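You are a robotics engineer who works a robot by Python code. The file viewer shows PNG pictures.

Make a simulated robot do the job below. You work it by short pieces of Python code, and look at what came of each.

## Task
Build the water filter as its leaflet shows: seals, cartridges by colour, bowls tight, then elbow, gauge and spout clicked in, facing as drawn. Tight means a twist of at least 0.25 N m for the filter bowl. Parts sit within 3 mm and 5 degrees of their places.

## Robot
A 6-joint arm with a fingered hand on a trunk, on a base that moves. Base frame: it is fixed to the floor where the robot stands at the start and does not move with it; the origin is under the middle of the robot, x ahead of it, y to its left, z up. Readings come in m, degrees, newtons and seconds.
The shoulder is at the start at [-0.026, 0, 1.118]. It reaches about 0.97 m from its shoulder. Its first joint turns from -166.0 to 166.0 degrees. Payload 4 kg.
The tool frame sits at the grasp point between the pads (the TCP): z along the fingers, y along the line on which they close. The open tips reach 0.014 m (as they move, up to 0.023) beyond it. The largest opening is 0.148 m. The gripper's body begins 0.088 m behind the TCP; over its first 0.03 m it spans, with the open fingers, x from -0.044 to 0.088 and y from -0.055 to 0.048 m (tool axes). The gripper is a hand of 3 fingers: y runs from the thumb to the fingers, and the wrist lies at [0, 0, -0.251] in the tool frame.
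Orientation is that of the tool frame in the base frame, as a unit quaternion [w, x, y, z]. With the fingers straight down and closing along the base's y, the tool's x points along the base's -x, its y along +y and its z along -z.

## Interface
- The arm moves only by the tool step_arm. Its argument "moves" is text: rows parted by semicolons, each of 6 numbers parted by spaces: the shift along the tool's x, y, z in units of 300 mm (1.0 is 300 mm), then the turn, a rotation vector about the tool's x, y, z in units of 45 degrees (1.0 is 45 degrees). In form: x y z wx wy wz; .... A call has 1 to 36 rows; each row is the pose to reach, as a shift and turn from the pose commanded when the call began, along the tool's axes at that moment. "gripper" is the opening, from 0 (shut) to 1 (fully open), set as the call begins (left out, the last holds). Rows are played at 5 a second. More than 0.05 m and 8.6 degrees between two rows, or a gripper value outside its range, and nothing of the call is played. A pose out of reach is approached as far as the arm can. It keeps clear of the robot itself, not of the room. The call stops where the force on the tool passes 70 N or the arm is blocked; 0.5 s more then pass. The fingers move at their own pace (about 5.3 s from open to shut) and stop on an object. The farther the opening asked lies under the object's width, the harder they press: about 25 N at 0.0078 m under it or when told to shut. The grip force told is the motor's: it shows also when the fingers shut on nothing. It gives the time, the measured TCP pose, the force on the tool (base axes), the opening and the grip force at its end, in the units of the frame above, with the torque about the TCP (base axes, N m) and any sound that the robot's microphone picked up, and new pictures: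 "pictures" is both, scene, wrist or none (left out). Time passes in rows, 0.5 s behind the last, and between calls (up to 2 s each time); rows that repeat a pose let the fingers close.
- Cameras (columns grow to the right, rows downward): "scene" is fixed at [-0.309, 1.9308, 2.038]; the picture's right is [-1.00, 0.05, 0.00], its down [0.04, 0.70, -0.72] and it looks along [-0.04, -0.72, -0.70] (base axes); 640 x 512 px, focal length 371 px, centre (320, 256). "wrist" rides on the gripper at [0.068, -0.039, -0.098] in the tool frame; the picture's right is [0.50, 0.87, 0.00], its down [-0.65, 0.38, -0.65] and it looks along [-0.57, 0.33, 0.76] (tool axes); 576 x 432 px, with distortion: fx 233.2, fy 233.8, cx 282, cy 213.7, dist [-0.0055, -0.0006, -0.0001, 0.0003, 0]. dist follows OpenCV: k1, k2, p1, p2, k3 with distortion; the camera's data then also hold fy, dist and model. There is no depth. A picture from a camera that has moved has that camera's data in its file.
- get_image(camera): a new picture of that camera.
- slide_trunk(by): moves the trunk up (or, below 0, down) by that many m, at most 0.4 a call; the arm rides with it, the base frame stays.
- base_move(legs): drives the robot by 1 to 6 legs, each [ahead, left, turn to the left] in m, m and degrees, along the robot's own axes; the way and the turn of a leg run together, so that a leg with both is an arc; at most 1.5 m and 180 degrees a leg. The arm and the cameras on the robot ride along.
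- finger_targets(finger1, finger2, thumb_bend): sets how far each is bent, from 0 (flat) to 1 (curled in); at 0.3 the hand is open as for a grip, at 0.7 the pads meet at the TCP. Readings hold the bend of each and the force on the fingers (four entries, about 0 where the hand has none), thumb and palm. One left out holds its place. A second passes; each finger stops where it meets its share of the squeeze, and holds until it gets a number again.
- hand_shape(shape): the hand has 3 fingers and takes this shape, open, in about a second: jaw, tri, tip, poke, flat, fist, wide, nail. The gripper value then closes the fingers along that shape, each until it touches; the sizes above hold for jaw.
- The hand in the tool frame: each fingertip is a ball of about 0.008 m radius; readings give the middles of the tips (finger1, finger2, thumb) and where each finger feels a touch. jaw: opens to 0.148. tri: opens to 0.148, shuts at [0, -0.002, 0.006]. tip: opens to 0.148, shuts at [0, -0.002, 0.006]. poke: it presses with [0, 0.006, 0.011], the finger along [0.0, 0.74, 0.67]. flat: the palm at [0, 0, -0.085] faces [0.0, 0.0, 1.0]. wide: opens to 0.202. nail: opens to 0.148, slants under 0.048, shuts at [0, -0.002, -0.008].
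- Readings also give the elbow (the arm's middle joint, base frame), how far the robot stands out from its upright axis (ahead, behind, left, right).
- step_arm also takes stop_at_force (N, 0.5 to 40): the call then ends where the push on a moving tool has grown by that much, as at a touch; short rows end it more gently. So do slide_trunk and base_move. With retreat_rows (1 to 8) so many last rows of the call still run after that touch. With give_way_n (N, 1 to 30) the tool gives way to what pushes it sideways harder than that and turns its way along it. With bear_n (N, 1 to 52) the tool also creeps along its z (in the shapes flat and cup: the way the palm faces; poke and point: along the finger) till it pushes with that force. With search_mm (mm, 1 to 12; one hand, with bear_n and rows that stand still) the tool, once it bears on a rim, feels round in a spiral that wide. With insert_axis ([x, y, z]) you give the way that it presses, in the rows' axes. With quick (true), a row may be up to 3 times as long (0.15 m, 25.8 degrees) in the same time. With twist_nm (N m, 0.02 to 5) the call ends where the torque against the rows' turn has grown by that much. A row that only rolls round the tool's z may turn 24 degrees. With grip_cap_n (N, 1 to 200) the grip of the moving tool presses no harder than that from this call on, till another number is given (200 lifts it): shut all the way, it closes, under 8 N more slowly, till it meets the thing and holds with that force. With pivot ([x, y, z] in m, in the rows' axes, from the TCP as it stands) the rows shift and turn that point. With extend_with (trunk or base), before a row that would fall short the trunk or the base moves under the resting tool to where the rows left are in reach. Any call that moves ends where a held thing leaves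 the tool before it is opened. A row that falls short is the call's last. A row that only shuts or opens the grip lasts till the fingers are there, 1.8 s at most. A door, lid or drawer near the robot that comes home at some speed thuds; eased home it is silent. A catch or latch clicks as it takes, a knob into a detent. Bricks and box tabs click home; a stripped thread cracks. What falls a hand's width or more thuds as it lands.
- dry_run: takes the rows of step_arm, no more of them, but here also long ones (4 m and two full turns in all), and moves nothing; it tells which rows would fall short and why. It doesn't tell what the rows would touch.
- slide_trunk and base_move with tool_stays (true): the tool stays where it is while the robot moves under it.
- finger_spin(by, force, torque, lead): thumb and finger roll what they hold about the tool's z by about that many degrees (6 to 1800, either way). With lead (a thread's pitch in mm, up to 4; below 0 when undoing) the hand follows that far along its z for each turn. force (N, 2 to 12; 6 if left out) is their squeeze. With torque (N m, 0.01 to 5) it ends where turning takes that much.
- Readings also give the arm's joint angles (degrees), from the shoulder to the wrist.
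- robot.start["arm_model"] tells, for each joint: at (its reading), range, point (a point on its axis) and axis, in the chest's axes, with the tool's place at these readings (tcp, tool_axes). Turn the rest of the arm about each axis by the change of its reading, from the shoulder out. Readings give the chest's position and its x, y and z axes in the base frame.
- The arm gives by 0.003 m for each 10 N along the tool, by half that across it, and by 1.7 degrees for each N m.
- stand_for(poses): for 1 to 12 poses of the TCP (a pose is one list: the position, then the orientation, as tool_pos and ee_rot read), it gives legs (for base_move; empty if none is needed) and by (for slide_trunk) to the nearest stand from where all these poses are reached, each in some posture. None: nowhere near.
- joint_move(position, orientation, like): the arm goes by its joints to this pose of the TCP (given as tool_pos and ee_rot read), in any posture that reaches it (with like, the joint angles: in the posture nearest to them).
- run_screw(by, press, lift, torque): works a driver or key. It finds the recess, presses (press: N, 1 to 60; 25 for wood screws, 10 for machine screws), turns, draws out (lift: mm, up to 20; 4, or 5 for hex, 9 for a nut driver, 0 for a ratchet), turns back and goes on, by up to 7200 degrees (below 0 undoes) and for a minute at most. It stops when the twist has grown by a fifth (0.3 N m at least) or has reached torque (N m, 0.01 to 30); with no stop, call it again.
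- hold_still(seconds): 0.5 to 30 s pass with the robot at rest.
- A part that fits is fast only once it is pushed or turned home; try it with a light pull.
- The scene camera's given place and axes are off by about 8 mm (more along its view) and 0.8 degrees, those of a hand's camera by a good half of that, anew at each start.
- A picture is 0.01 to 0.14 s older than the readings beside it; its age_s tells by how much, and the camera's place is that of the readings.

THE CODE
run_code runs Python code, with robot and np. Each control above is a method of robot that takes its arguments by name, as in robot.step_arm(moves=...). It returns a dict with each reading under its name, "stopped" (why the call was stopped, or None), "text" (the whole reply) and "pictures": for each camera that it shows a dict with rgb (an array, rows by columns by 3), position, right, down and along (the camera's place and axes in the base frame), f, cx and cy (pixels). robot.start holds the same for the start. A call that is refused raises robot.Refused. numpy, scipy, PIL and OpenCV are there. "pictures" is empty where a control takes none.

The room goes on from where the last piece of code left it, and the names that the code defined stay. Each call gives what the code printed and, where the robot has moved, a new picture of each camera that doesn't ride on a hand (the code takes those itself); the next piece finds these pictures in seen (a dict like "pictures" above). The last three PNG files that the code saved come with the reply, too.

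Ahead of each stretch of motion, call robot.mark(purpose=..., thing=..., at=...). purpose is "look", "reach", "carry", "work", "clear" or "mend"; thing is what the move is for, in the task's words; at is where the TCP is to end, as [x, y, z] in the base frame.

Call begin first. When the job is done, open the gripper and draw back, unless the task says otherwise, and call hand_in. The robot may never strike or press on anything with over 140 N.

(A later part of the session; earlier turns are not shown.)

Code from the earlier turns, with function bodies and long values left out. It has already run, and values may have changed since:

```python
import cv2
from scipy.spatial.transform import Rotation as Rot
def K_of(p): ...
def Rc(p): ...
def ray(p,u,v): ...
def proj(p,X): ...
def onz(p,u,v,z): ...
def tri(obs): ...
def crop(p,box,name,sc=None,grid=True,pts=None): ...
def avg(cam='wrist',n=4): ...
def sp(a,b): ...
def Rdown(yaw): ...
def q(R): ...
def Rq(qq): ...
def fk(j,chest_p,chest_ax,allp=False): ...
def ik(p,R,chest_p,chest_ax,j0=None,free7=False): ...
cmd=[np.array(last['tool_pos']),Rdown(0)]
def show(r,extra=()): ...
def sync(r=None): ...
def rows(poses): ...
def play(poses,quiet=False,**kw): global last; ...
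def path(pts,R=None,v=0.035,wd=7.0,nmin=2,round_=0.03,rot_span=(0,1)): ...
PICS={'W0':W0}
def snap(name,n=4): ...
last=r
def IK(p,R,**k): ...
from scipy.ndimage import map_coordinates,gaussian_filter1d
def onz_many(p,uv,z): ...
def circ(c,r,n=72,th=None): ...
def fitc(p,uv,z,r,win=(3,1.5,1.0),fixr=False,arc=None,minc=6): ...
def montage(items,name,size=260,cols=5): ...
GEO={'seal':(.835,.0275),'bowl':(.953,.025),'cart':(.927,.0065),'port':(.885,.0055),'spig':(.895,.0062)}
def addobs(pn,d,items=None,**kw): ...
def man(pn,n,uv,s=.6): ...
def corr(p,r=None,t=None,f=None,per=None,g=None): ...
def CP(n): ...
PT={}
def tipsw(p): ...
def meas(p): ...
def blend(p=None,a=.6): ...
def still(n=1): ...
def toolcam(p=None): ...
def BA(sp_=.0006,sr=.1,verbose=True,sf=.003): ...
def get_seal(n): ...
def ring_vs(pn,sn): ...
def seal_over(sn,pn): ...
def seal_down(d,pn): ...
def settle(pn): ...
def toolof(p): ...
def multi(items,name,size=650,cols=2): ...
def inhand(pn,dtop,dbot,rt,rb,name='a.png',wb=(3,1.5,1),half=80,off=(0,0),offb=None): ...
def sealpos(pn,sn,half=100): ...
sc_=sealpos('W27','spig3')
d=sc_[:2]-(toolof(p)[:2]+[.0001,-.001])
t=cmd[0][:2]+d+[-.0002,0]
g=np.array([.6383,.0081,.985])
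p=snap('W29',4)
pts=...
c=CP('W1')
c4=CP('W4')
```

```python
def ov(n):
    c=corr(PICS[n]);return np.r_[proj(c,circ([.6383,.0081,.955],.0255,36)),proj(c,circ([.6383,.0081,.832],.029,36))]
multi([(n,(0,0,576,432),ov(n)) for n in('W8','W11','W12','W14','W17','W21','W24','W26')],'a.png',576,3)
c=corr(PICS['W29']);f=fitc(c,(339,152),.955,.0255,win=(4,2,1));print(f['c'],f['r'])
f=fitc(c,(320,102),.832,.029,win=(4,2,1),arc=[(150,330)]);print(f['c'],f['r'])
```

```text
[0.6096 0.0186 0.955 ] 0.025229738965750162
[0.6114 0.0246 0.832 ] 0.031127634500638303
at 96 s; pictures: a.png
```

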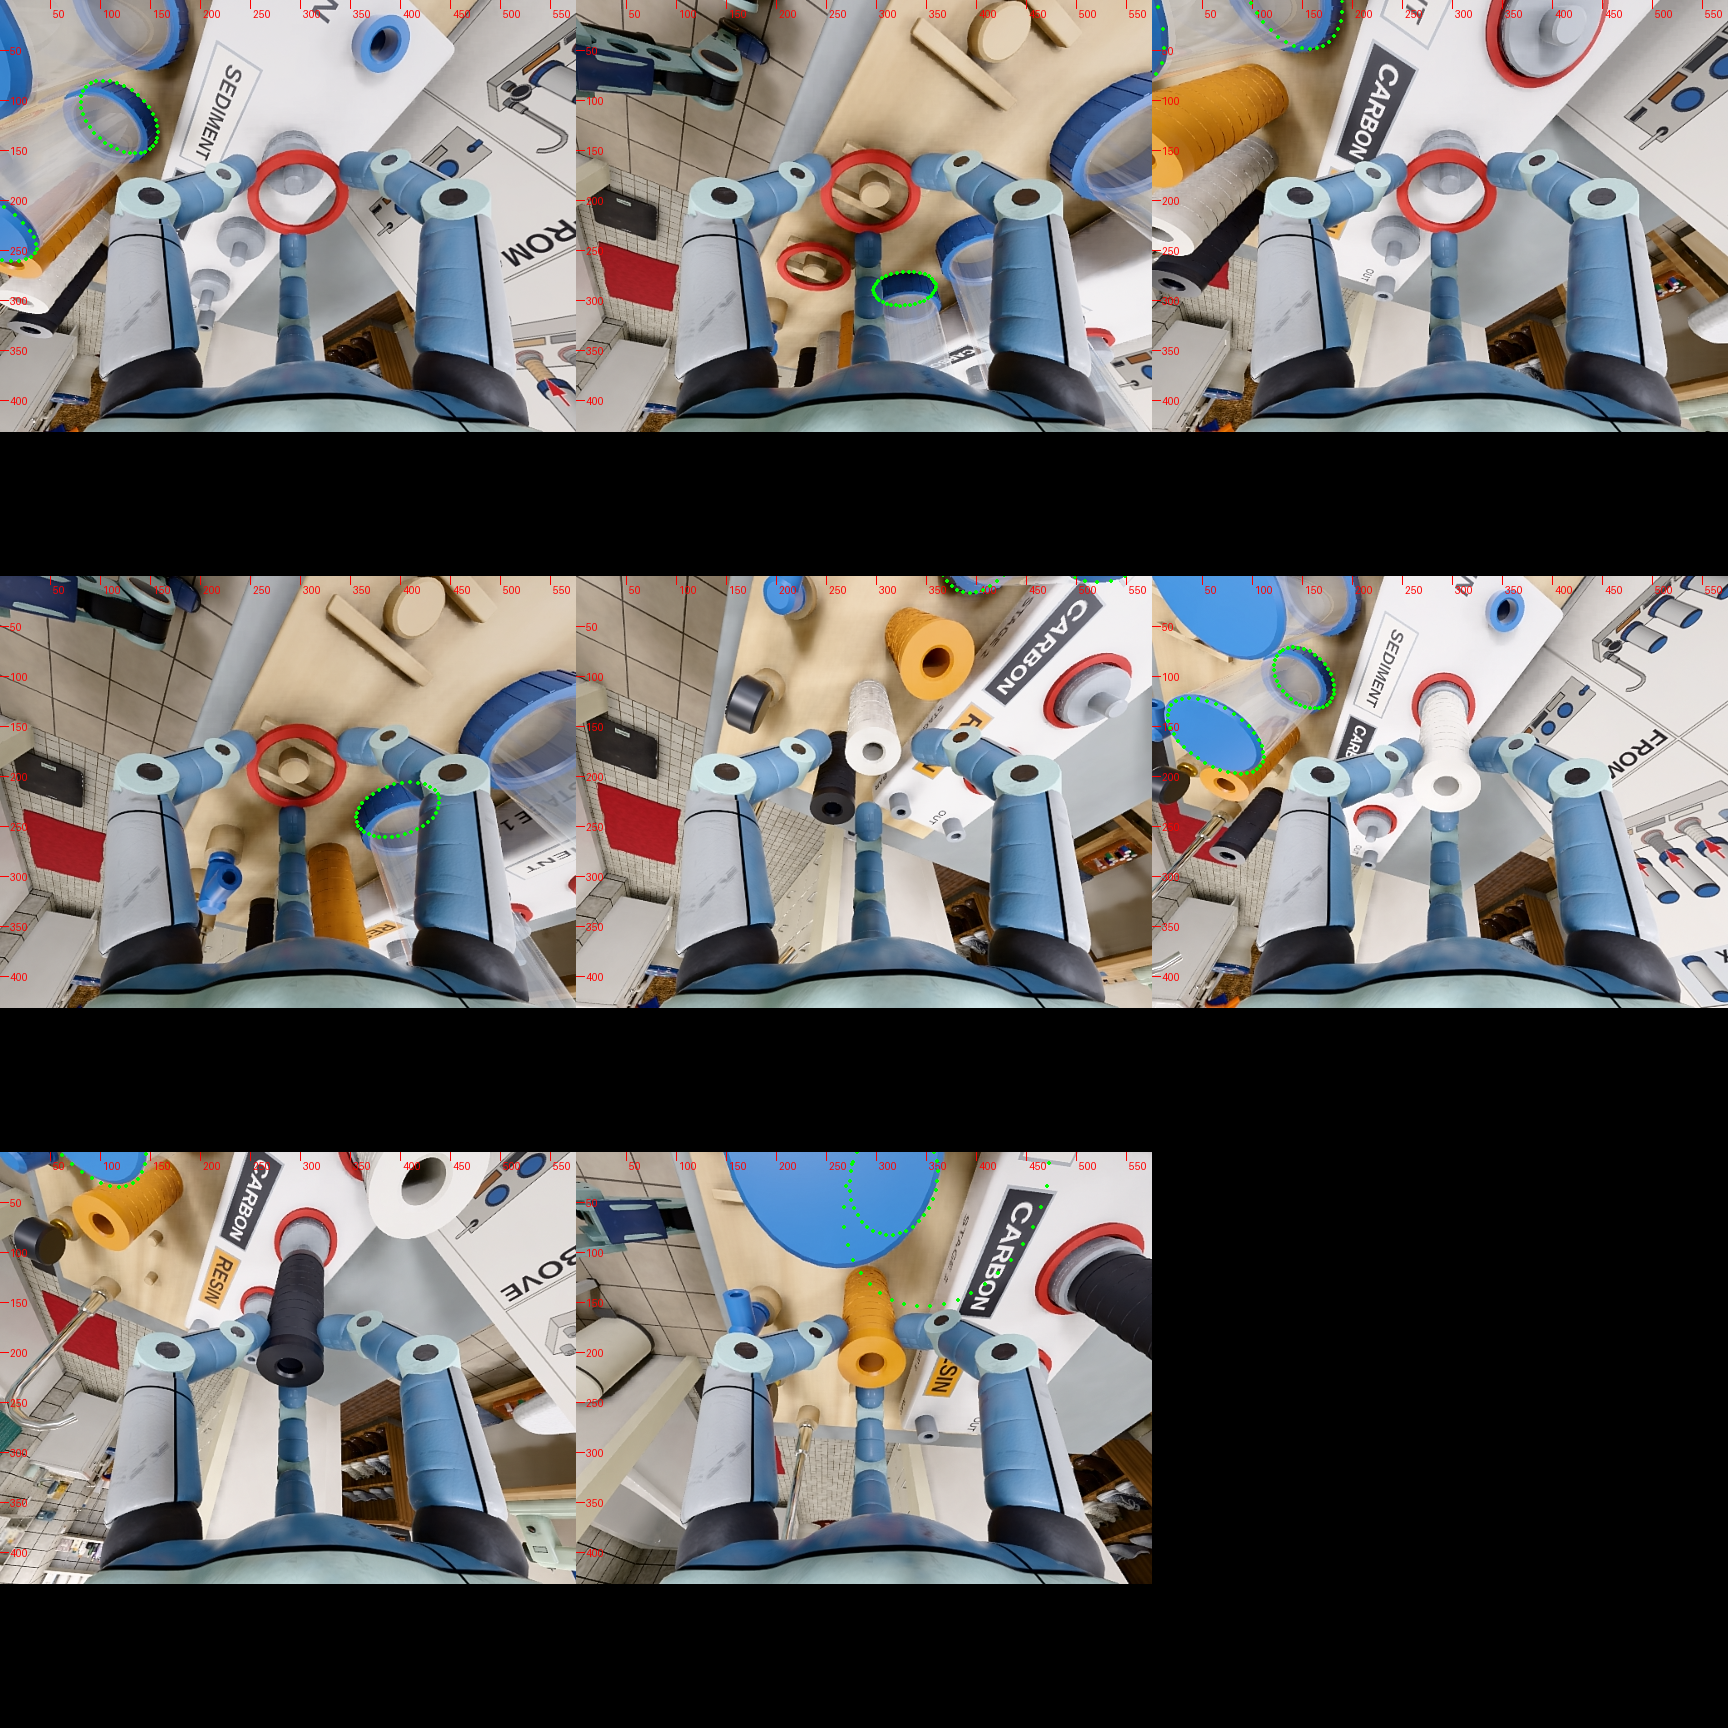

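```python
def edge_line(p,a,b,w=2.0,n=15,fn=None):
    img=p['rgb'].astype(float);H,Wd=img.shape[:2];a=np.array(a,float);b=np.array(b,float)
    d=(b-a)/np.linalg.norm(b-a);nn=np.array([d[1],-d[0]]);ts=np.arange(-w-1,w+1.01,.1);E=[]
    for s_ in np.linspace(.12,.88,n):
        pts=a+(b-a)*s_+ts[:,None]*nn
        if pts.min()<0 or pts[:,0].max()>Wd-1 or pts[:,1].max()>H-1: continue
        v=np.array([map_coordinates(img[...,k],[pts[:,1],pts[:,0]],order=1) for k in range(3)])
        g=np.linalg.norm(gaussian_filter1d(v,5,axis=1,order=1,mode='nearest'),axis=0)*10;g[np.abs(ts)>w]=0;i=g.argmax()
        if g[i]>15 and abs(ts[i])<w-.05: E.append(pts[i])
    if len(E)<8: return None
    E=np.array(E);vx,vy,x0,y0=cv2.fitLine(E.astype(np.float32),cv2.DIST_HUBER,0,.01,.01).ravel()
    l=np.array([vy,-vx,vx*y0-vy*x0]);res=np.abs(E@l[:2]+l[2])
    return l if (res<.3).sum()>=9 else None
c=corr(PICS['W27']);QR=[onz(c,*u,.8715) for u in[(213.5,66),(242.5,69),(243,147.5),(220,145.5)]]
c=corr(PICS['W26']);QC=[onz(c,*u,.8715) for u in[(433,36),(476.5,42),(413,165),(384,162)]]
print(np.array(QR),np.array(QC))
def labels(pn):
    c=corr(PICS[pn]);got=[]
    for nm,Q in(('R',QR),('C',QC)):
        Q=np.array([PT.get('lab%s%d'%(nm,i),Q[i]) for i in range(4)])
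        if ((Q-c['position'])@c['along']).min()<.05: continue
        U=proj(c,Q);L=[edge_line(c,U[i],U[(i+1)%4],3.) for i in range(4)]
        for i in range(4):
            if L[i] is None or L[i-1] is None: continue
            x=np.cross(L[i],L[i-1]);x=x[:2]/x[2]
            if np.linalg.norm(x-U[i])<4.5: man(pn,'lab%s%d'%(nm,i),x,.3);got.append(nm+str(i))
    return got
for pn in('W12','W15','W17','W22','W24','W26','W27','W29'): print(pn,labels(pn))
it=[];GEO['bowl']=(.955,.0255)
addobs('W29',{'bowl2':(357,234.5)},it,win=(2,1,1));man('W29','cornL',(487,166.5),.8)
GEO['port']=(.891,.0042);addobs('W26',{'portG':(352,283.5)},it,win=(1.5,1,1),minc=3)
BA(verbose=('lab','port','spig','bowl'))
```

```text
[[ 0.6938 -0.0726  0.8715]
 [ 0.7192 -0.0728  0.8715]
 [ 0.7177 -0.1467  0.8715]
 [ 0.6929 -0.1466  0.8715]] [[ 0.6958  0.014   0.8715]
 [ 0.7203  0.0136  0.8715]
 [ 0.7192 -0.0609  0.8715]
 [ 0.6969 -0.0604  0.8715]]
W12 ['C0', 'C1']
W15 ['R2', 'R3']
W17 ['C0', 'C1', 'C2', 'C3']
W22 ['R0', 'R1', 'R2', 'R3']
W24 ['R0', 'R1', 'C2', 'C3']
W26 ['C0', 'C1', 'C2', 'C3']
W27 ['R0', 'R1', 'R2', 'R3']
W29 ['R0', 'R1', 'R2', 'R3', 'C0', 'C3']
cost 71.2 dof 112 r [-0.07 -0.48 -0.09] [0.09 0.08 0.08] t [-5.9  1.9 -5.1] [0.5 0.8 0.8] f 0.0016 g [ 0.0005  0.0012 -0.001 ]
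bowl1 [0.6388 0.1827 0.9546] [0.9 0.6 1.2] r [25.4, 25.9, 26.0]
bowl2 [0.6428 0.0879 0.9537] [0.5 0.6 1. ] r [27.2, 25.8, 27.0, 26.1]
labC0 [0.6953 0.0148 0.8717] [0.5 0.5 1.2] r []
labC1 [0.7202 0.0145 0.8716] [0.6 0.5 1.3] r []
labC2 [ 0.719  -0.0601  0.872 ] [0.5 0.5 1.2] r []
labC3 [ 0.6943 -0.06    0.8718] [0.5 0.4 1.2] r []
labR0 [ 0.6927 -0.0714  0.8712] [0.5 0.4 1.2] r []
labR1 [ 0.7202 -0.0718  0.8718] [0.5 0.4 1.2] r []
labR2 [ 0.7188 -0.1481  0.8723] [0.5 0.5 1.3] r []
labR3 [ 0.6922 -0.1486  0.8708] [0.5 0.5 1.3] r []
portE [0.7676 0.1446 0.8903] [0.6 0.5 1.2] r [5.9, 6.1, 6.2, 5.8, 6.2]
portG [ 0.7058 -0.1909  0.8894] [0.7 0.8 1.3] r [3.9, 4.1, 4.3, 4.2]
portS [ 0.7858 -0.1916  0.8895] [0.6 0.8 1.2] r [4.1, 4.8, 4.7, 5.1, 5.3]
spig1 [0.7665 0.0648 0.9035] [0.5 0.5 1.2] r [6.4, 6.2, 6.8, 6.2, 6.5]
spig2 [ 0.7655 -0.0234  0.9035] [0.5 0.5 1.1] r [6.6, 6.4, 7.3, 6.6, 6.7, 6.5, 6.6]
spig3 [ 0.7649 -0.1119  0.9031] [0.5 0.7 1.2] r [6.8, 6.9, 7.1, 6.6]
big {('W27', 'labR2'): [-0.9, 0.1]}
at 96 s; pictures: none, as the robot has not moved
```

```python
def bowlpos(pn,guess):
    c=CP(pn);d=np.array([*guess,.955])-c['position'];a=np.degrees(np.arctan2(d[1],d[0]))
    f=fitc(c,proj(c,[*guess,.954])[0],.954,.0255,win=(4,2,1));print('bowl',f['c'],f['r'],f['inl']);montage([('b',c,f)],'c.png',500,1);return f['c']
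b=bowlpos('W29',(.6096,.0186));settle('W29')
g=np.array([b[0],b[1],.944])
robot.mark(purpose='reach',thing='filter bowl',at=g.tolist())
r=play(path([[g[0],g[1],.981],g],Rdown(68),v=.012,wd=8,round_=.008,rot_span=(0,.6)),stop_at_force=3)
p=snap('W30',4);crop(p,(180,40,420,280),'a.png',4);b=bowlpos('W30',b[:2]);print(b-toolof(p))
if not r['stopped'] and np.linalg.norm((b-toolof(p))[:2])<.004:
    r=play(still(7),gripper=0,grip_cap_n=25)
    p=snap('W31',4);crop(p,(180,40,420,280),'b.png',4,pts=proj(corr(p),circ([*b[:2],.8312],.029,36)))
```

```text
bowl [0.6099 0.0184 0.954 ] 0.025397342188605298 0.5833333333333334
stopped None | tool_pos [0.6096, 0.0186, 0.9457] | wrist_force [-0.2, 0.2, -0.3] | moment [-0.03, -0.02, -0.01] | grip_width 0.0703 | gripper_force 0.1 | finger forces [0.1, 0.0, 0.1, 0.1, 0.1, 0.1] | joint angles [-2.5, 15.8, 0.0, 118.4, -0.6, 37.8, -155.1] | yaw/tilt [68.14  0.    0.  ]
    {"joints allow a turn about the tool's z of": [320.0, -10.0]}
bowl [0.6104 0.0179 0.954 ] 0.025869137789939864 0.5416666666666666
[0.0007 0.0008 0.0097]
stopped None | tool_pos [0.6097, 0.0186, 0.9456] | wrist_force [0.7, 0.0, 0.0] | moment [0.0, -0.04, -0.02] | grip_width 0.0465 | gripper_force 24.7 | finger forces [21.0, 21.6, 0.0, 0.0, 22.2, 0.0] | joint angles [-2.5, 15.8, 0.0, 118.4, -0.6, 37.8, -155.1] | yaw/tilt [68.14  0.    0.  ]
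    {'mean force': [0.0, -0.06, 0.06], 'touch': [[0.022, 0.0123, 0.0043], [-0.0213, 0.0126, 0.0053], [-0.0015, -0.0256, 0.0049]], "joints allow a turn about the tool's z of": [320.0, -10.0]}
at 102 s; pictures: scene, a.png, c.png, b.png
```

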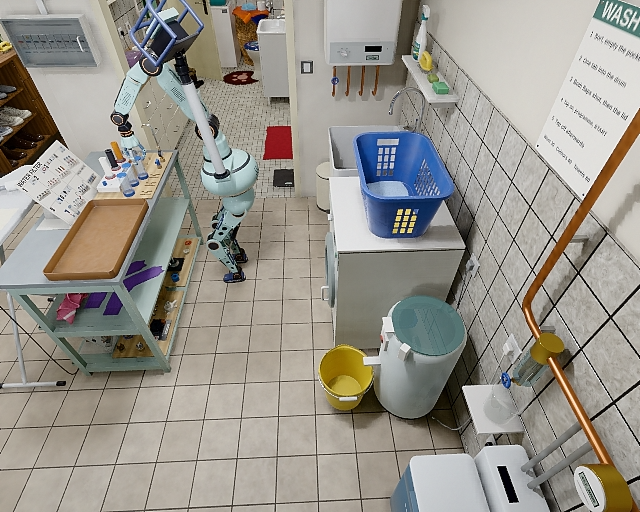

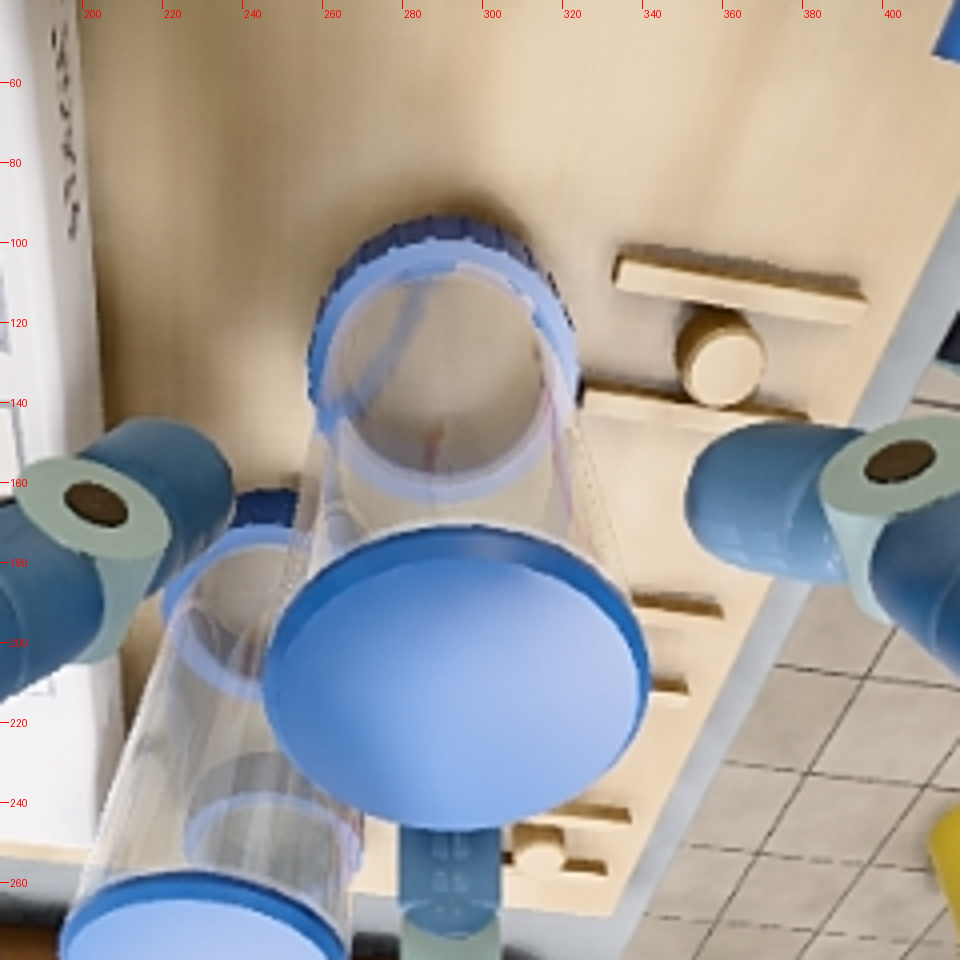

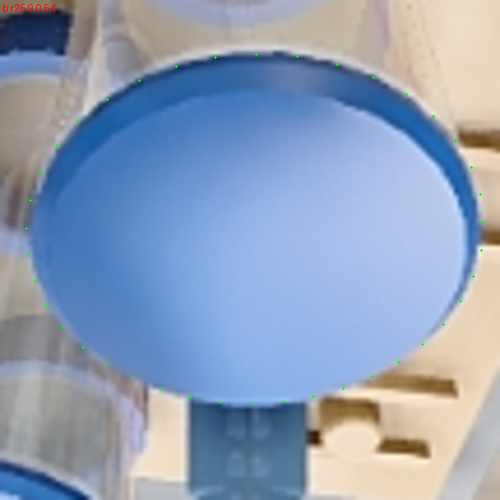

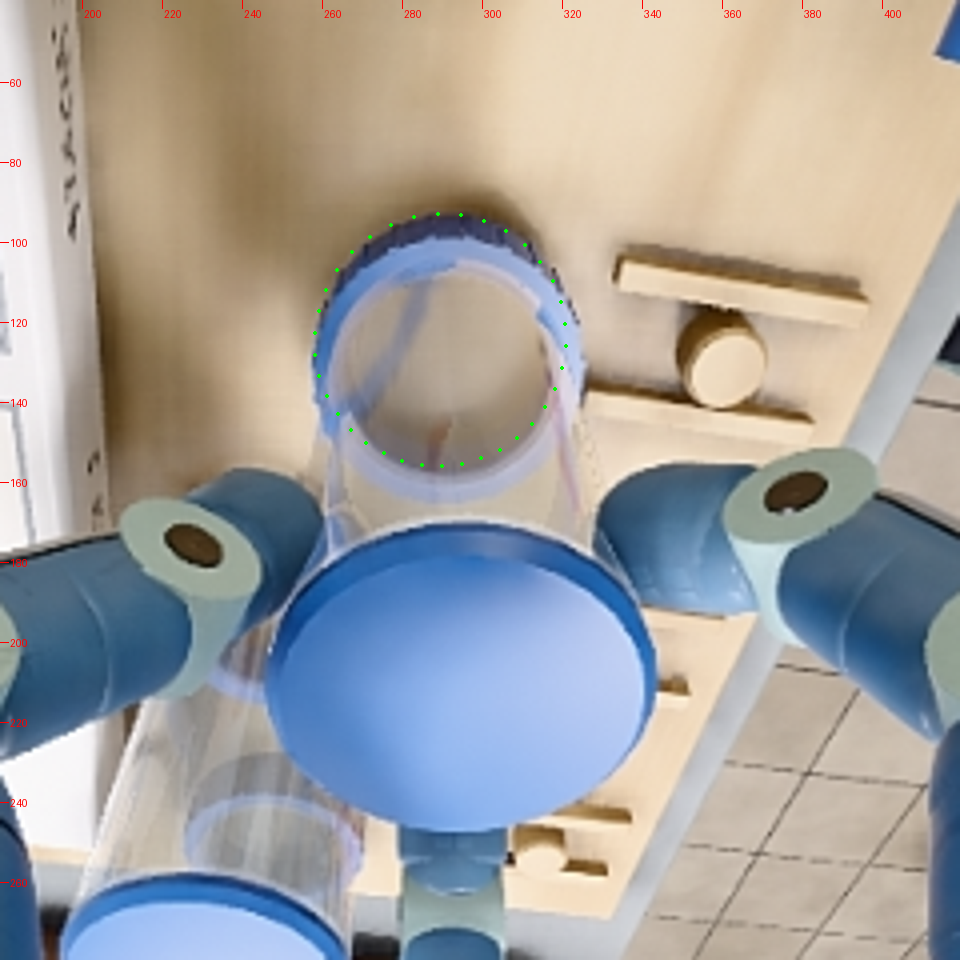

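```python
cmd[0]=(cmd[0]+2*meas(p))/3; DB=cmd[0][2]-.8312;print(DB)
t=PT['spig3'][:2]
print(IK([*t,1.125],Rdown(64)))
robot.mark(purpose='carry',thing='filter bowl',at=[*t,.995])
r=play(path([[*cmd[0][:2],1.13],[*t,1.13],[*t,1.108]],Rdown(64),v=.03,round_=.04))
p=snap('W32',4)
top,bot=inhand('W32',.0102,-DB,.0242,.029,half=60)
c=corr(p);crop(p,(200,20,400,260),'b.png',5,pts=np.r_[proj(c,circ([*t,.871],.0287,36)),proj(c,circ([*t,.9855],.0182,36))])
```

```text
0.11339999999999995
(array([  12.,   27.,    0.,   65.,    2.,   79., -166.]), 0.0)
stopped None | tool_pos [0.7638, -0.1122, 1.1095] | wrist_force [0.8, -0.5, -1.1] | moment [-0.01, 0.04, 0.02] | grip_width 0.0468 | gripper_force 24.9 | finger forces [21.1, 21.6, 0.0, 0.0, 22.3, 0.0] | joint angles [11.8, 27.4, 0.0, 68.0, 1.8, 76.6, -166.1] | yaw/tilt [64.11 -0.1  -0.06]
    {'touch': [[0.022, 0.0122, 0.0053], [-0.0222, 0.0133, 0.0044], [-0.0013, -0.0245, 0.0048]], "joints allow a turn about the tool's z of": [330.0, 0.0]}
tool [ 0.7646 -0.1136  1.1086] read [ 0.7638 -0.1122  1.1095] cmd [ 0.7649 -0.1119  1.108 ] top [-0.0835  2.9589 10.2   ] bot [  -0.7606    1.145  -113.4   ] 0.74 0.8
at 106 s; pictures: scene, a.png, b.png
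```

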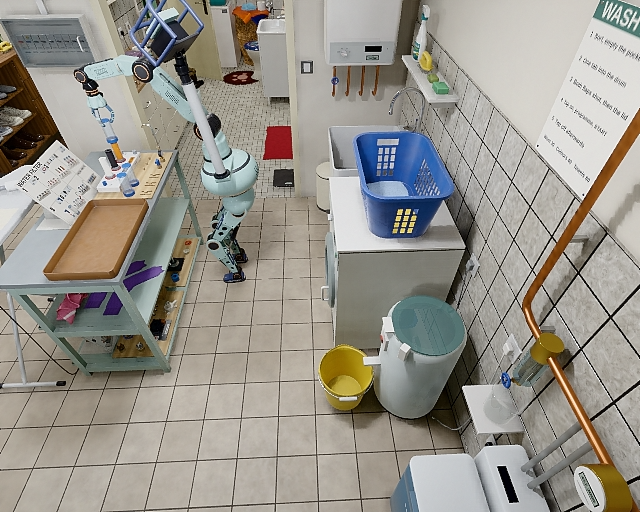

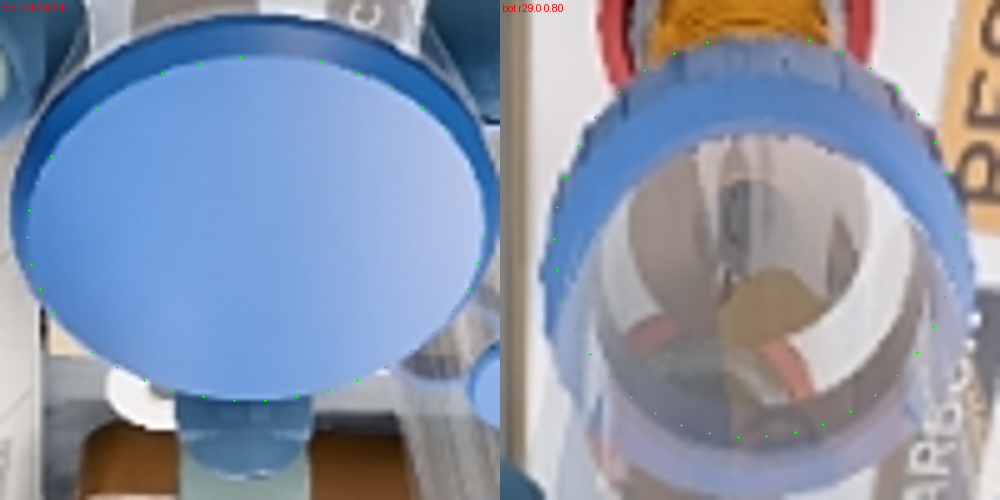

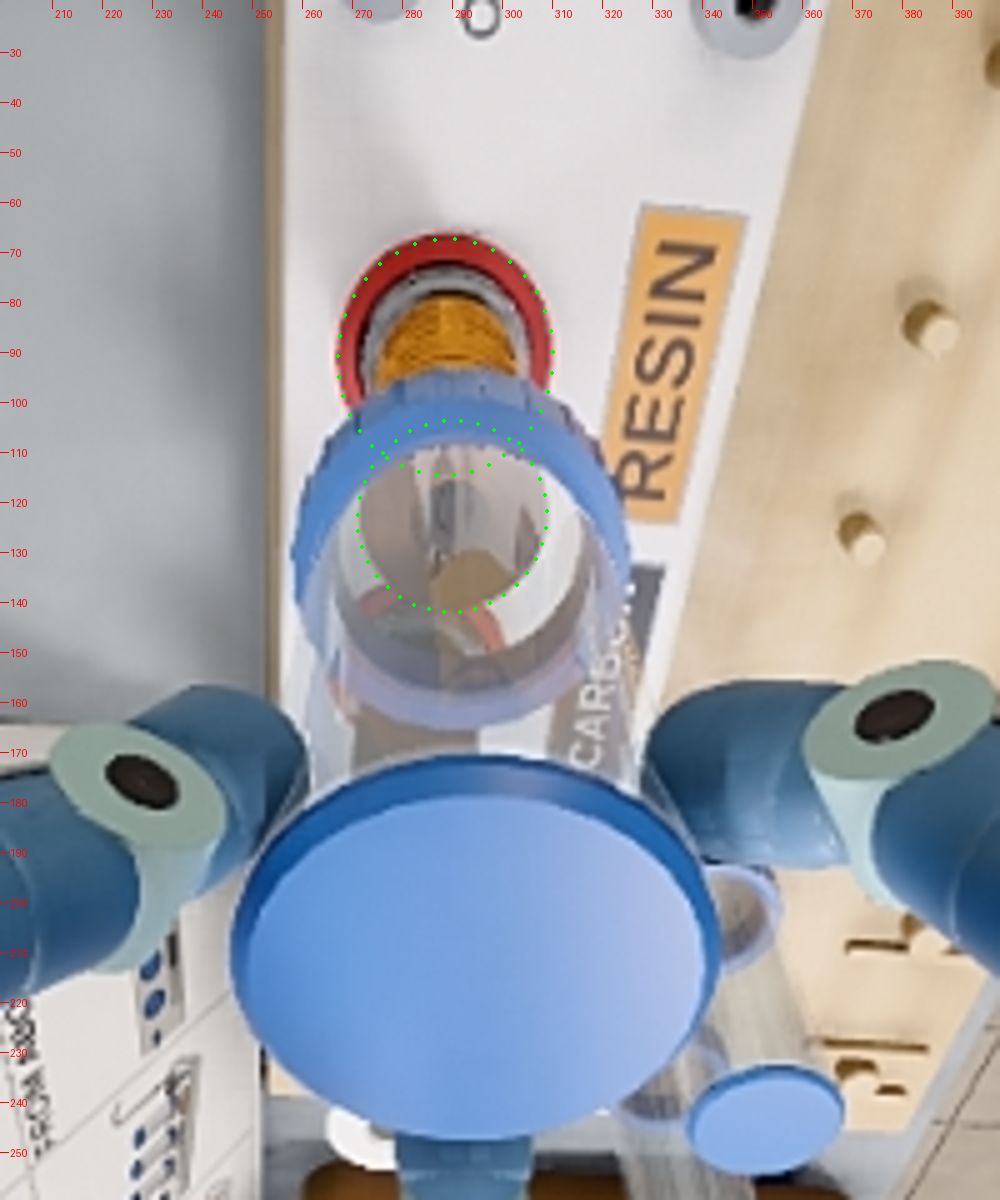

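```python
t2=cmd[0][:2]+[.0007,-.0007]
r=play(path([[*t2,1.10],[*t2,1.005]],v=.015))
p=snap('W33',4)
top,bot=inhand('W33',.012,-DB,.0232,.029,half=60)
sc_=sealpos('W33','spig3');print('shift',sc_[:2]-(toolof(p)+bot)[:2]);print(labels('W33'),labels('W32'))
c=corr(p);crop(p,(230,60,350,180),'b.png',9,pts=np.r_[proj(c,circ(sc_,.0287,36))])
BA(verbose=('spig',))
```

```text
stopped None | tool_pos [0.765, -0.1114, 1.0066] | wrist_force [0.3, 0.0, -0.8] | moment [0.02, -0.06, 0.01] | grip_width 0.0468 | gripper_force 25.3 | finger forces [21.2, 21.6, 0.0, 0.0, 22.2, 0.1] | joint angles [11.4, 31.9, 0.0, 77.6, 1.9, 62.4, -166.2] | yaw/tilt [64.11 -0.1  -0.06]
    {'touch': [[0.0217, 0.0122, 0.0048], [-0.0216, 0.0139, 0.0054], [-0.001, -0.0247, 0.0047]], "joints allow a turn about the tool's z of": [330.0, 0.0]}
tool [ 0.7654 -0.1123  1.0051] read [ 0.765  -0.1114  1.0066] cmd [ 0.7656 -0.1126  1.005 ] top [ 0.87    2.1305 12.    ] bot [  -0.1755    1.2252 -113.4   ] 0.42 0.77
seal [ 0.7656 -0.1119  0.871 ] 1.0
shift [ 0.0004 -0.0009]
['R3'] ['R3']
cost 76.1 dof 116 r [-0.1  -0.49 -0.07] [0.08 0.08 0.08] t [-5.8  2.2 -5. ] [0.4 0.8 0.8] f 0.0021 g [ 0.0002  0.0008 -0.001 ]
spig1 [0.7668 0.0645 0.9036] [0.5 0.5 1.2] r [6.4, 6.2, 6.8, 6.2, 6.5]
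spig2 [ 0.7659 -0.0238  0.9036] [0.4 0.4 1.1] r [6.6, 6.5, 7.3, 6.6, 6.7, 6.5, 6.6]
spig3 [ 0.7652 -0.1123  0.9032] [0.5 0.6 1.2] r [6.8, 6.9, 7.0, 6.6]
big {('W27', 'labR2'): [-0.8, 0.1]}
at 108 s; pictures: scene, a.png, b.png
```

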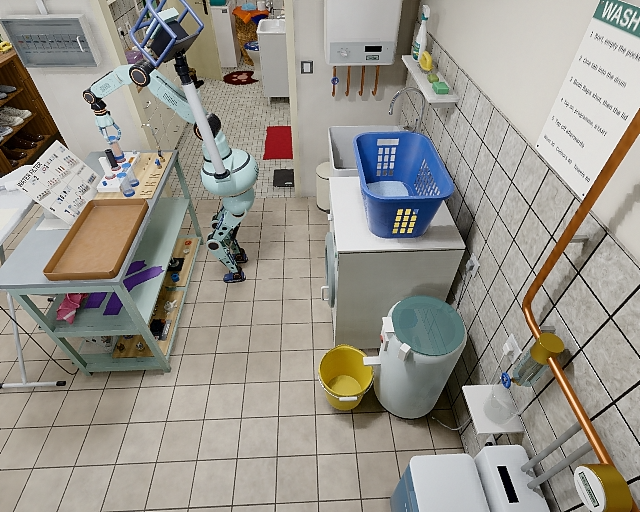

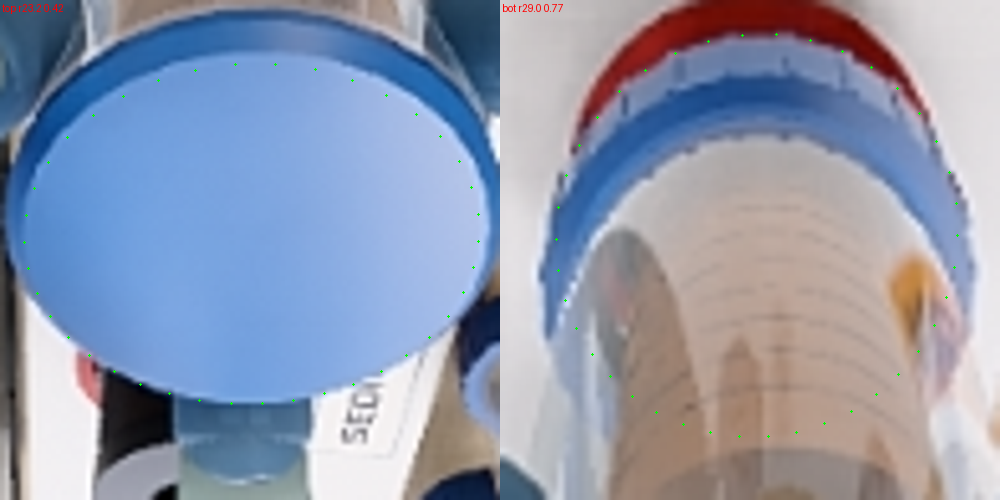

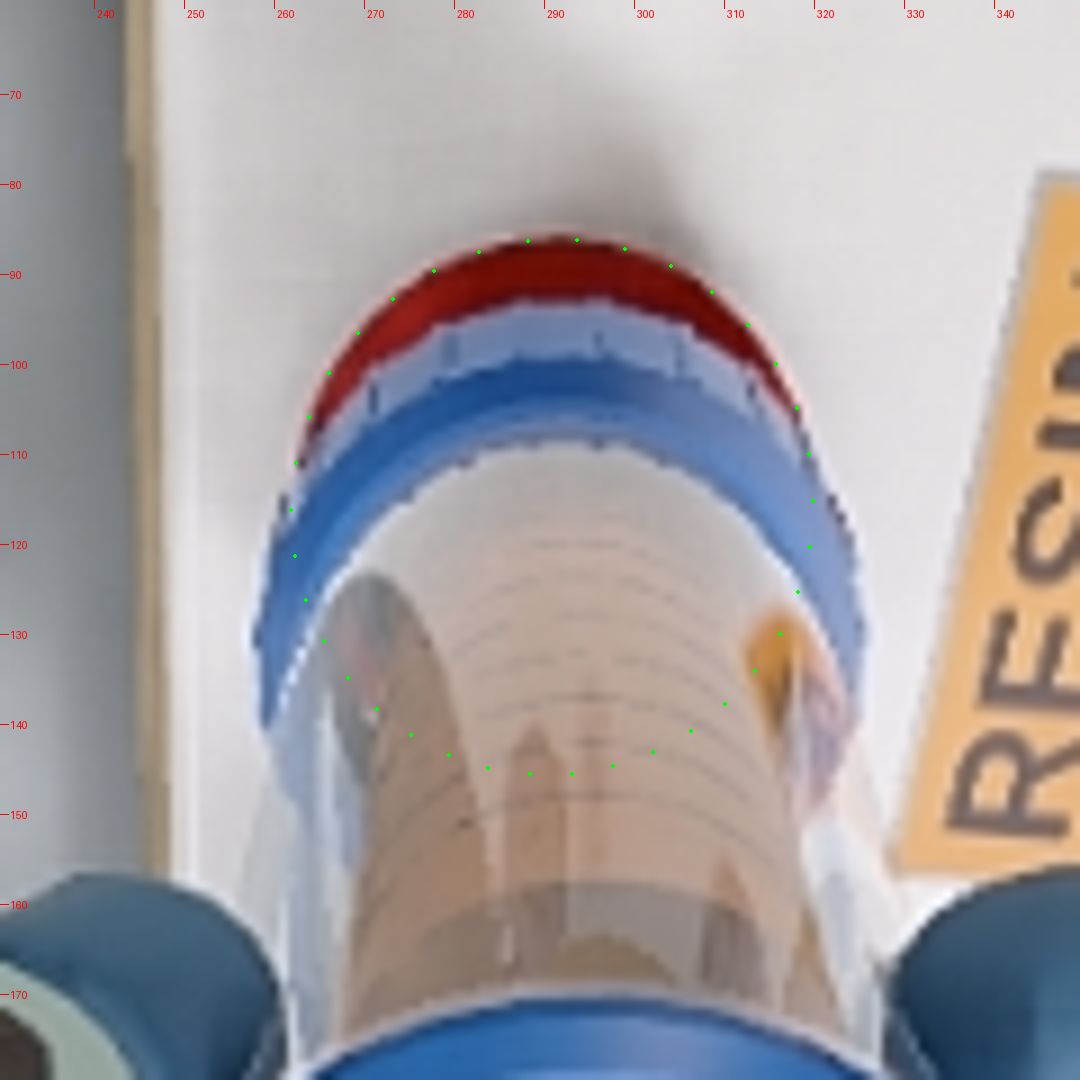

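```python
t2=cmd[0][:2]+[.0001,-.0005]
r=play(path([[*t2,1.002],[*t2,.986]],v=.003),stop_at_force=5)
p=snap('W34',4);print(toolof(p),'bottom z',meas(p)[2]-DB)
crop(p,(230,60,350,180),'b.png',7)
```

```text
stopped stopped in row 7: the force on the tool changed by as much as was asked; the commanded pose now lies on the row's line, as far along as the tool got | tool_pos [0.7639, -0.1111, 0.9961] | wrist_force [0.3, 0.4, 1.6] | moment [-0.03, -0.02, -0.01] | grip_width 0.047 | gripper_force 25.4 | finger forces [22.3, 22.7, 0.0, 0.0, 23.2, 0.0] | joint angles [11.4, 32.4, 0.0, 78.6, 1.9, 61.0, -166.3] | yaw/tilt [64.11 -0.13 -0.22]
    {'touch': [[0.0217, 0.0119, 0.0048], [-0.0225, 0.0132, 0.0046], [-0.0008, -0.0234, 0.0052]], "joints allow a turn about the tool's z of": [330.0, 0.0], 'stopped in row 7': "the force on the tool changed by as much as was asked; the commanded pose now lies on the row's line, as far along as the tool got"}
[ 0.7643 -0.112   0.9939] bottom z 0.88160521442057
at 110 s; pictures: scene, b.png
```

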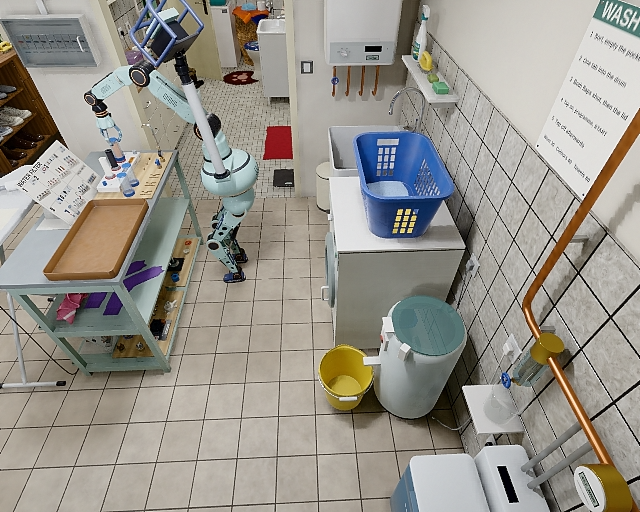

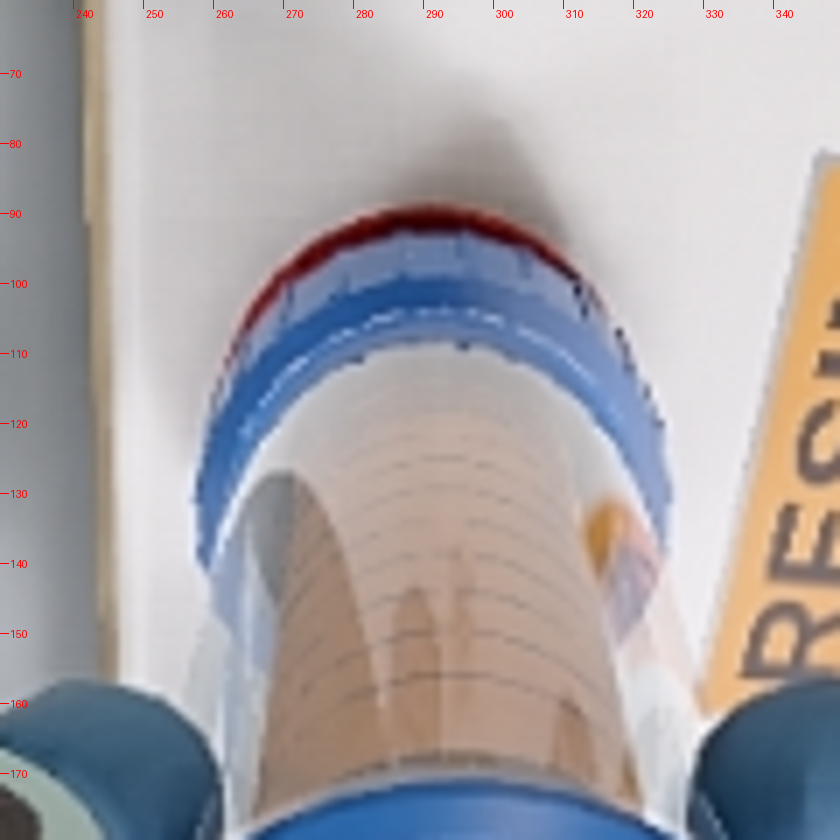

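```python
def yawof(r): return (Rq(r['ee_rot'])*Rdown(0).inv()).as_euler('ZYX',degrees=True)[0]
def screw(deg,step=10,tw=.15,bear=5,**kw):
    n=int(np.ceil(abs(deg)/step));xy=cmd[0][:2].copy();j0=last['joint angles'][6]
    ps=[(cmd[0].copy(),Rot.from_euler('z',-deg*(i+1)/n,degrees=True)*cmd[1]) for i in range(n)]
    if bear: kw['bear_n']=bear
    r=play(ps,twist_nm=tw,**kw);print('turned',r['joint angles'][6]-j0);return r
robot.mark(purpose='work',thing='filter bowl',at=[*t2,.989])
r=screw(160,grip_cap_n=15,gripper=0)
p=snap('W35',4);print(toolof(p),'bottom z',meas(p)[2]-DB)
crop(p,(0,0,576,432),'b.png',2)
```

```text
stopped None | tool_pos [0.764, -0.1114, 0.9941] | wrist_force [-2.9, 3.4, 3.5] | moment [0.05, 0.05, 0.07] | grip_width 0.0469 | gripper_force 15.4 | finger forces [12.2, 13.0, 0.0, 0.1, 15.4, 0.1] | joint angles [11.3, 33.0, 0.0, 77.7, 1.5, 62.0, -5.6] | yaw/tilt [-96.16  -0.11  -0.56]
    {'touch': [[0.0221, 0.012, 0.0048], [-0.0212, 0.0132, 0.0049], [-0.0011, -0.0253, 0.0058]], "joints allow a turn about the tool's z of": [170.0, -160.0]}
turned 160.70000000000002
[ 0.7648 -0.1117  0.9938] bottom z 0.8805272636116765
at 114 s; pictures: scene, b.png
```

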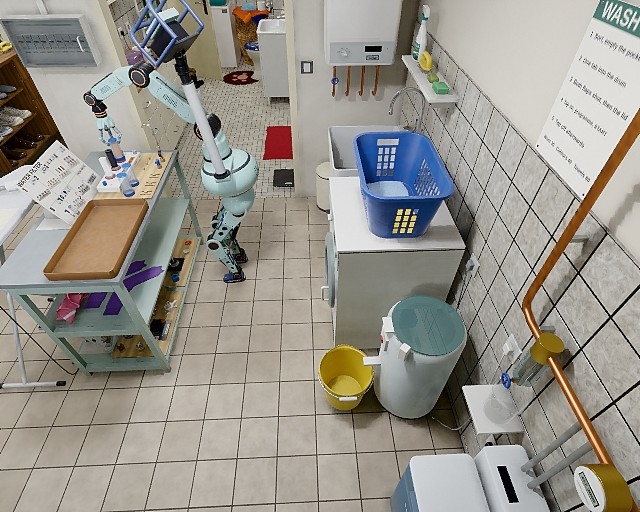

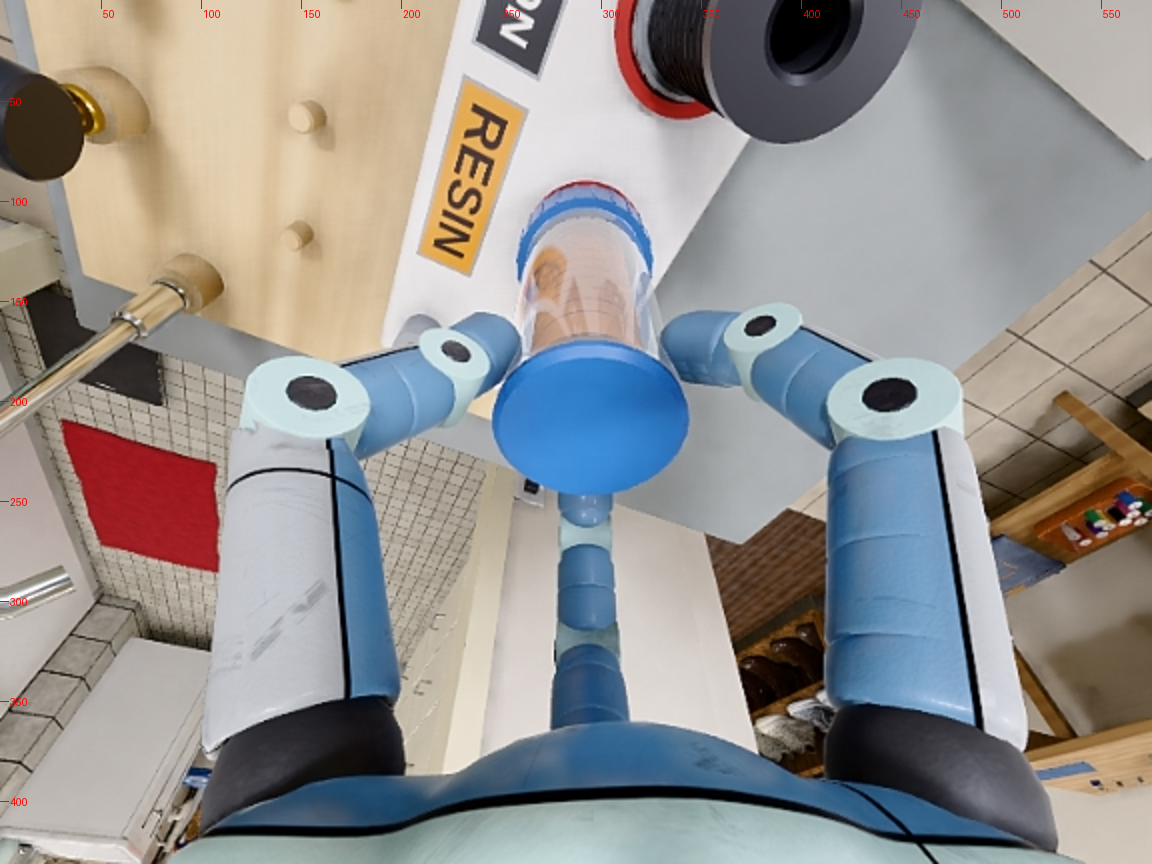

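```python
def screw(deg,step=10,tw=.15,bear=5,dxy=(0,0),level=.8,**kw):
    n=int(np.ceil(abs(deg)/step));j0=last['joint angles'][6]
    z=cmd[1].apply([0,0,1]);lv=np.cross(z,[0,0,-1])*level
    ps=[(cmd[0]+np.r_[dxy,0]*min(1,(i+1)/4),Rot.from_rotvec(lv*min(1,(i+1)/6))*cmd[1]*Rot.from_euler('z',deg*(i+1)/n,degrees=True)) for i in range(n)]
    if bear: kw['bear_n']=bear
    if tw: kw['twist_nm']=tw
    r=play(ps,**kw);print('turned',round(r['joint angles'][6]-j0,1));return r
r=screw(170,dxy=(-.0006,.0006))
p=snap('W36',4);print(toolof(p),'bottom z',meas(p)[2]-DB)
crop(p,(0,0,576,432),'b.png',2)
```

```text
stopped None | tool_pos [0.7634, -0.1116, 0.9921] | wrist_force [1.1, 0.1, 4.7] | moment [0.09, -0.03, 0.06] | grip_width 0.0465 | gripper_force 15.3 | finger forces [12.1, 13.6, 0.0, 0.0, 13.9, 0.0] | joint angles [11.3, 32.5, 0.0, 78.9, 1.6, 60.3, 164.4] | yaw/tilt [93.65  0.26 -0.4 ]
    {'touch': [[0.0223, 0.0114, 0.0049], [-0.022, 0.0125, 0.0042], [-0.0009, -0.0247, 0.0053]], "joints allow a turn about the tool's z of": [0.0, -330.0]}
turned 170.0
[ 0.7652 -0.1122  0.9907] bottom z 0.8780145591876027
at 118 s; pictures: scene, b.png
```

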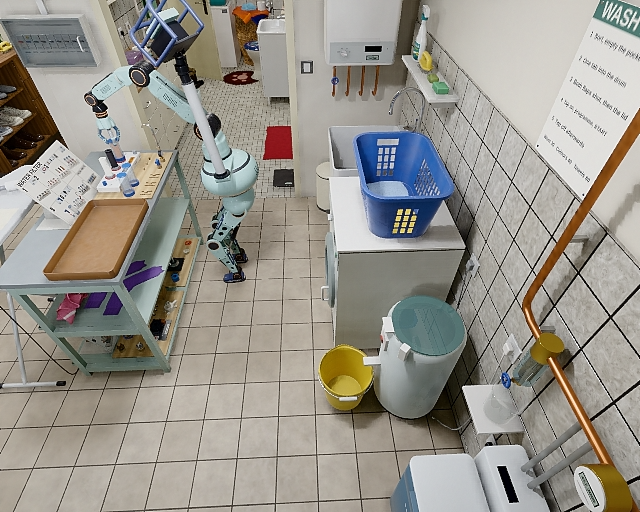

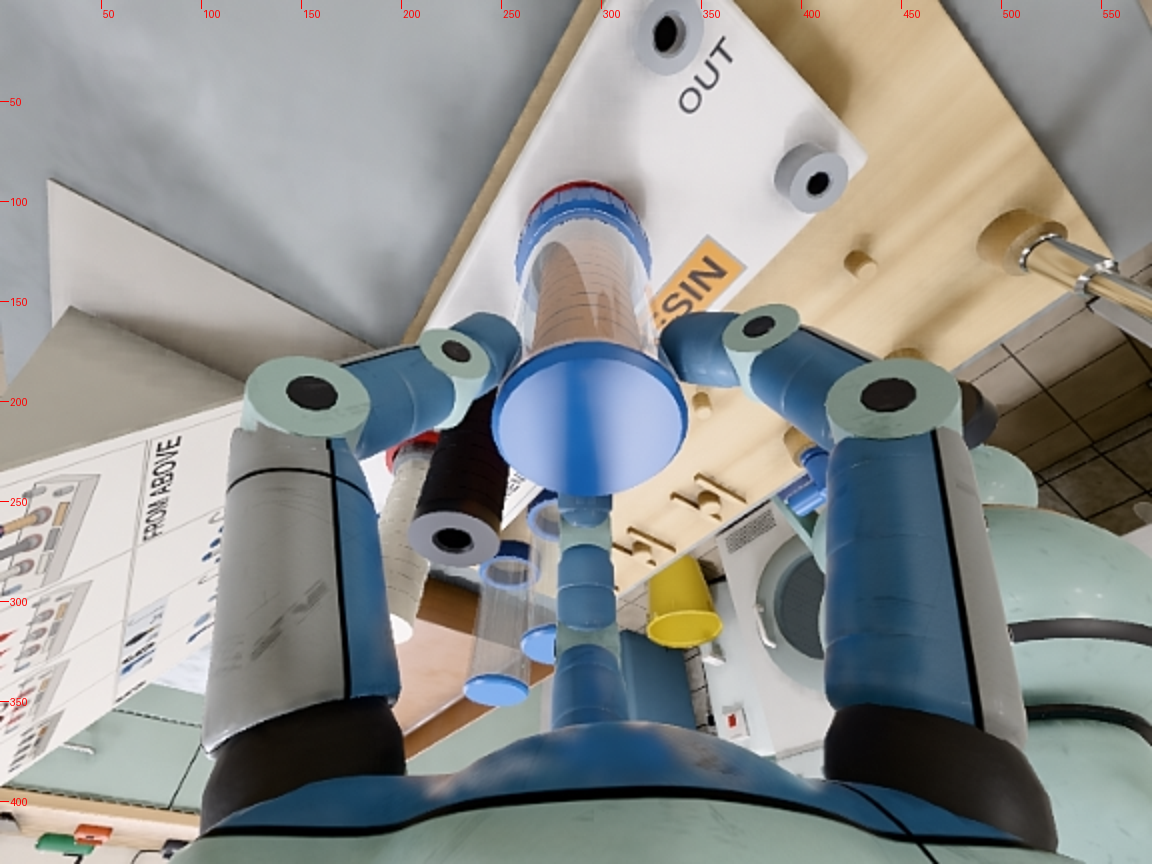

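```python
def rewind(deg,op=.41):
    n=int(np.ceil(deg/23.5))
    ps=[(cmd[0]+[0,0,.0015],cmd[1])]*2+[(cmd[0]+[0,0,.0015],cmd[1]*Rot.from_euler('z',-deg*(i+1)/n,degrees=True)) for i in range(n)]
    r=play(ps,gripper=op);blend(a=.6);return r
r=rewind(330)
r=play(still(),gripper=0,grip_cap_n=15)
r=screw(330)
p=snap('W37',4);print(toolof(p))
crop(p,(0,0,576,432),'b.png',2)
```

```text
stopped None | tool_pos [0.7637, -0.1118, 0.9919] | wrist_force [0.0, 0.5, -0.2] | moment [0.01, 0.01, 0.04] | grip_width 0.0607 | gripper_force 0.0 | finger forces [0.0, 0.0, 0.1, 0.0, 0.0, 0.0] | joint angles [11.3, 32.7, 0.0, 78.5, 1.6, 60.8, -166.1] | yaw/tilt [64.17  0.12 -0.19]
    {"joints allow a turn about the tool's z of": [330.0, 0.0]}
stopped None | tool_pos [0.7645, -0.112, 0.9917] | wrist_force [-0.3, -0.6, 0.7] | moment [0.01, 0.03, -0.06] | grip_width 0.0458 | gripper_force 14.8 | finger forces [13.6, 12.7, 0.1, 0.0, 13.2, 0.0] | joint angles [11.3, 32.7, 0.0, 78.6, 1.7, 60.8, -165.8] | yaw/tilt [63.85  0.16 -0.04]
    {'mean force': [-0.3, -0.57, 0.02], 'touch': [[0.0217, 0.0118, 0.0061], [-0.0223, 0.0132, 0.0057], [-0.0016, -0.0243, 0.0051]], "joints allow a turn about the tool's z of": [330.0, 0.0]}
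stopped None | tool_pos [0.7646, -0.112, 0.9892] | wrist_force [0.2, -1.3, 3.4] | moment [-0.05, -0.02, 0.08] | grip_width 0.046 | gripper_force 15.1 | finger forces [14.5, 13.4, 0.0, 0.0, 13.9, 0.1] | joint angles [11.3, 33.0, 0.0, 78.7, 1.7, 60.3, 164.3] | yaw/tilt [93.73  0.17 -0.16]
    {'touch': [[0.0216, 0.0119, 0.0061], [-0.0212, 0.0125, 0.0055], [-0.0014, -0.0244, 0.0047]], "joints allow a turn about the tool's z of": [0.0, -330.0]}
turned 330.1
[ 0.7652 -0.1118  0.9891]
at 130 s; pictures: scene, b.png
```

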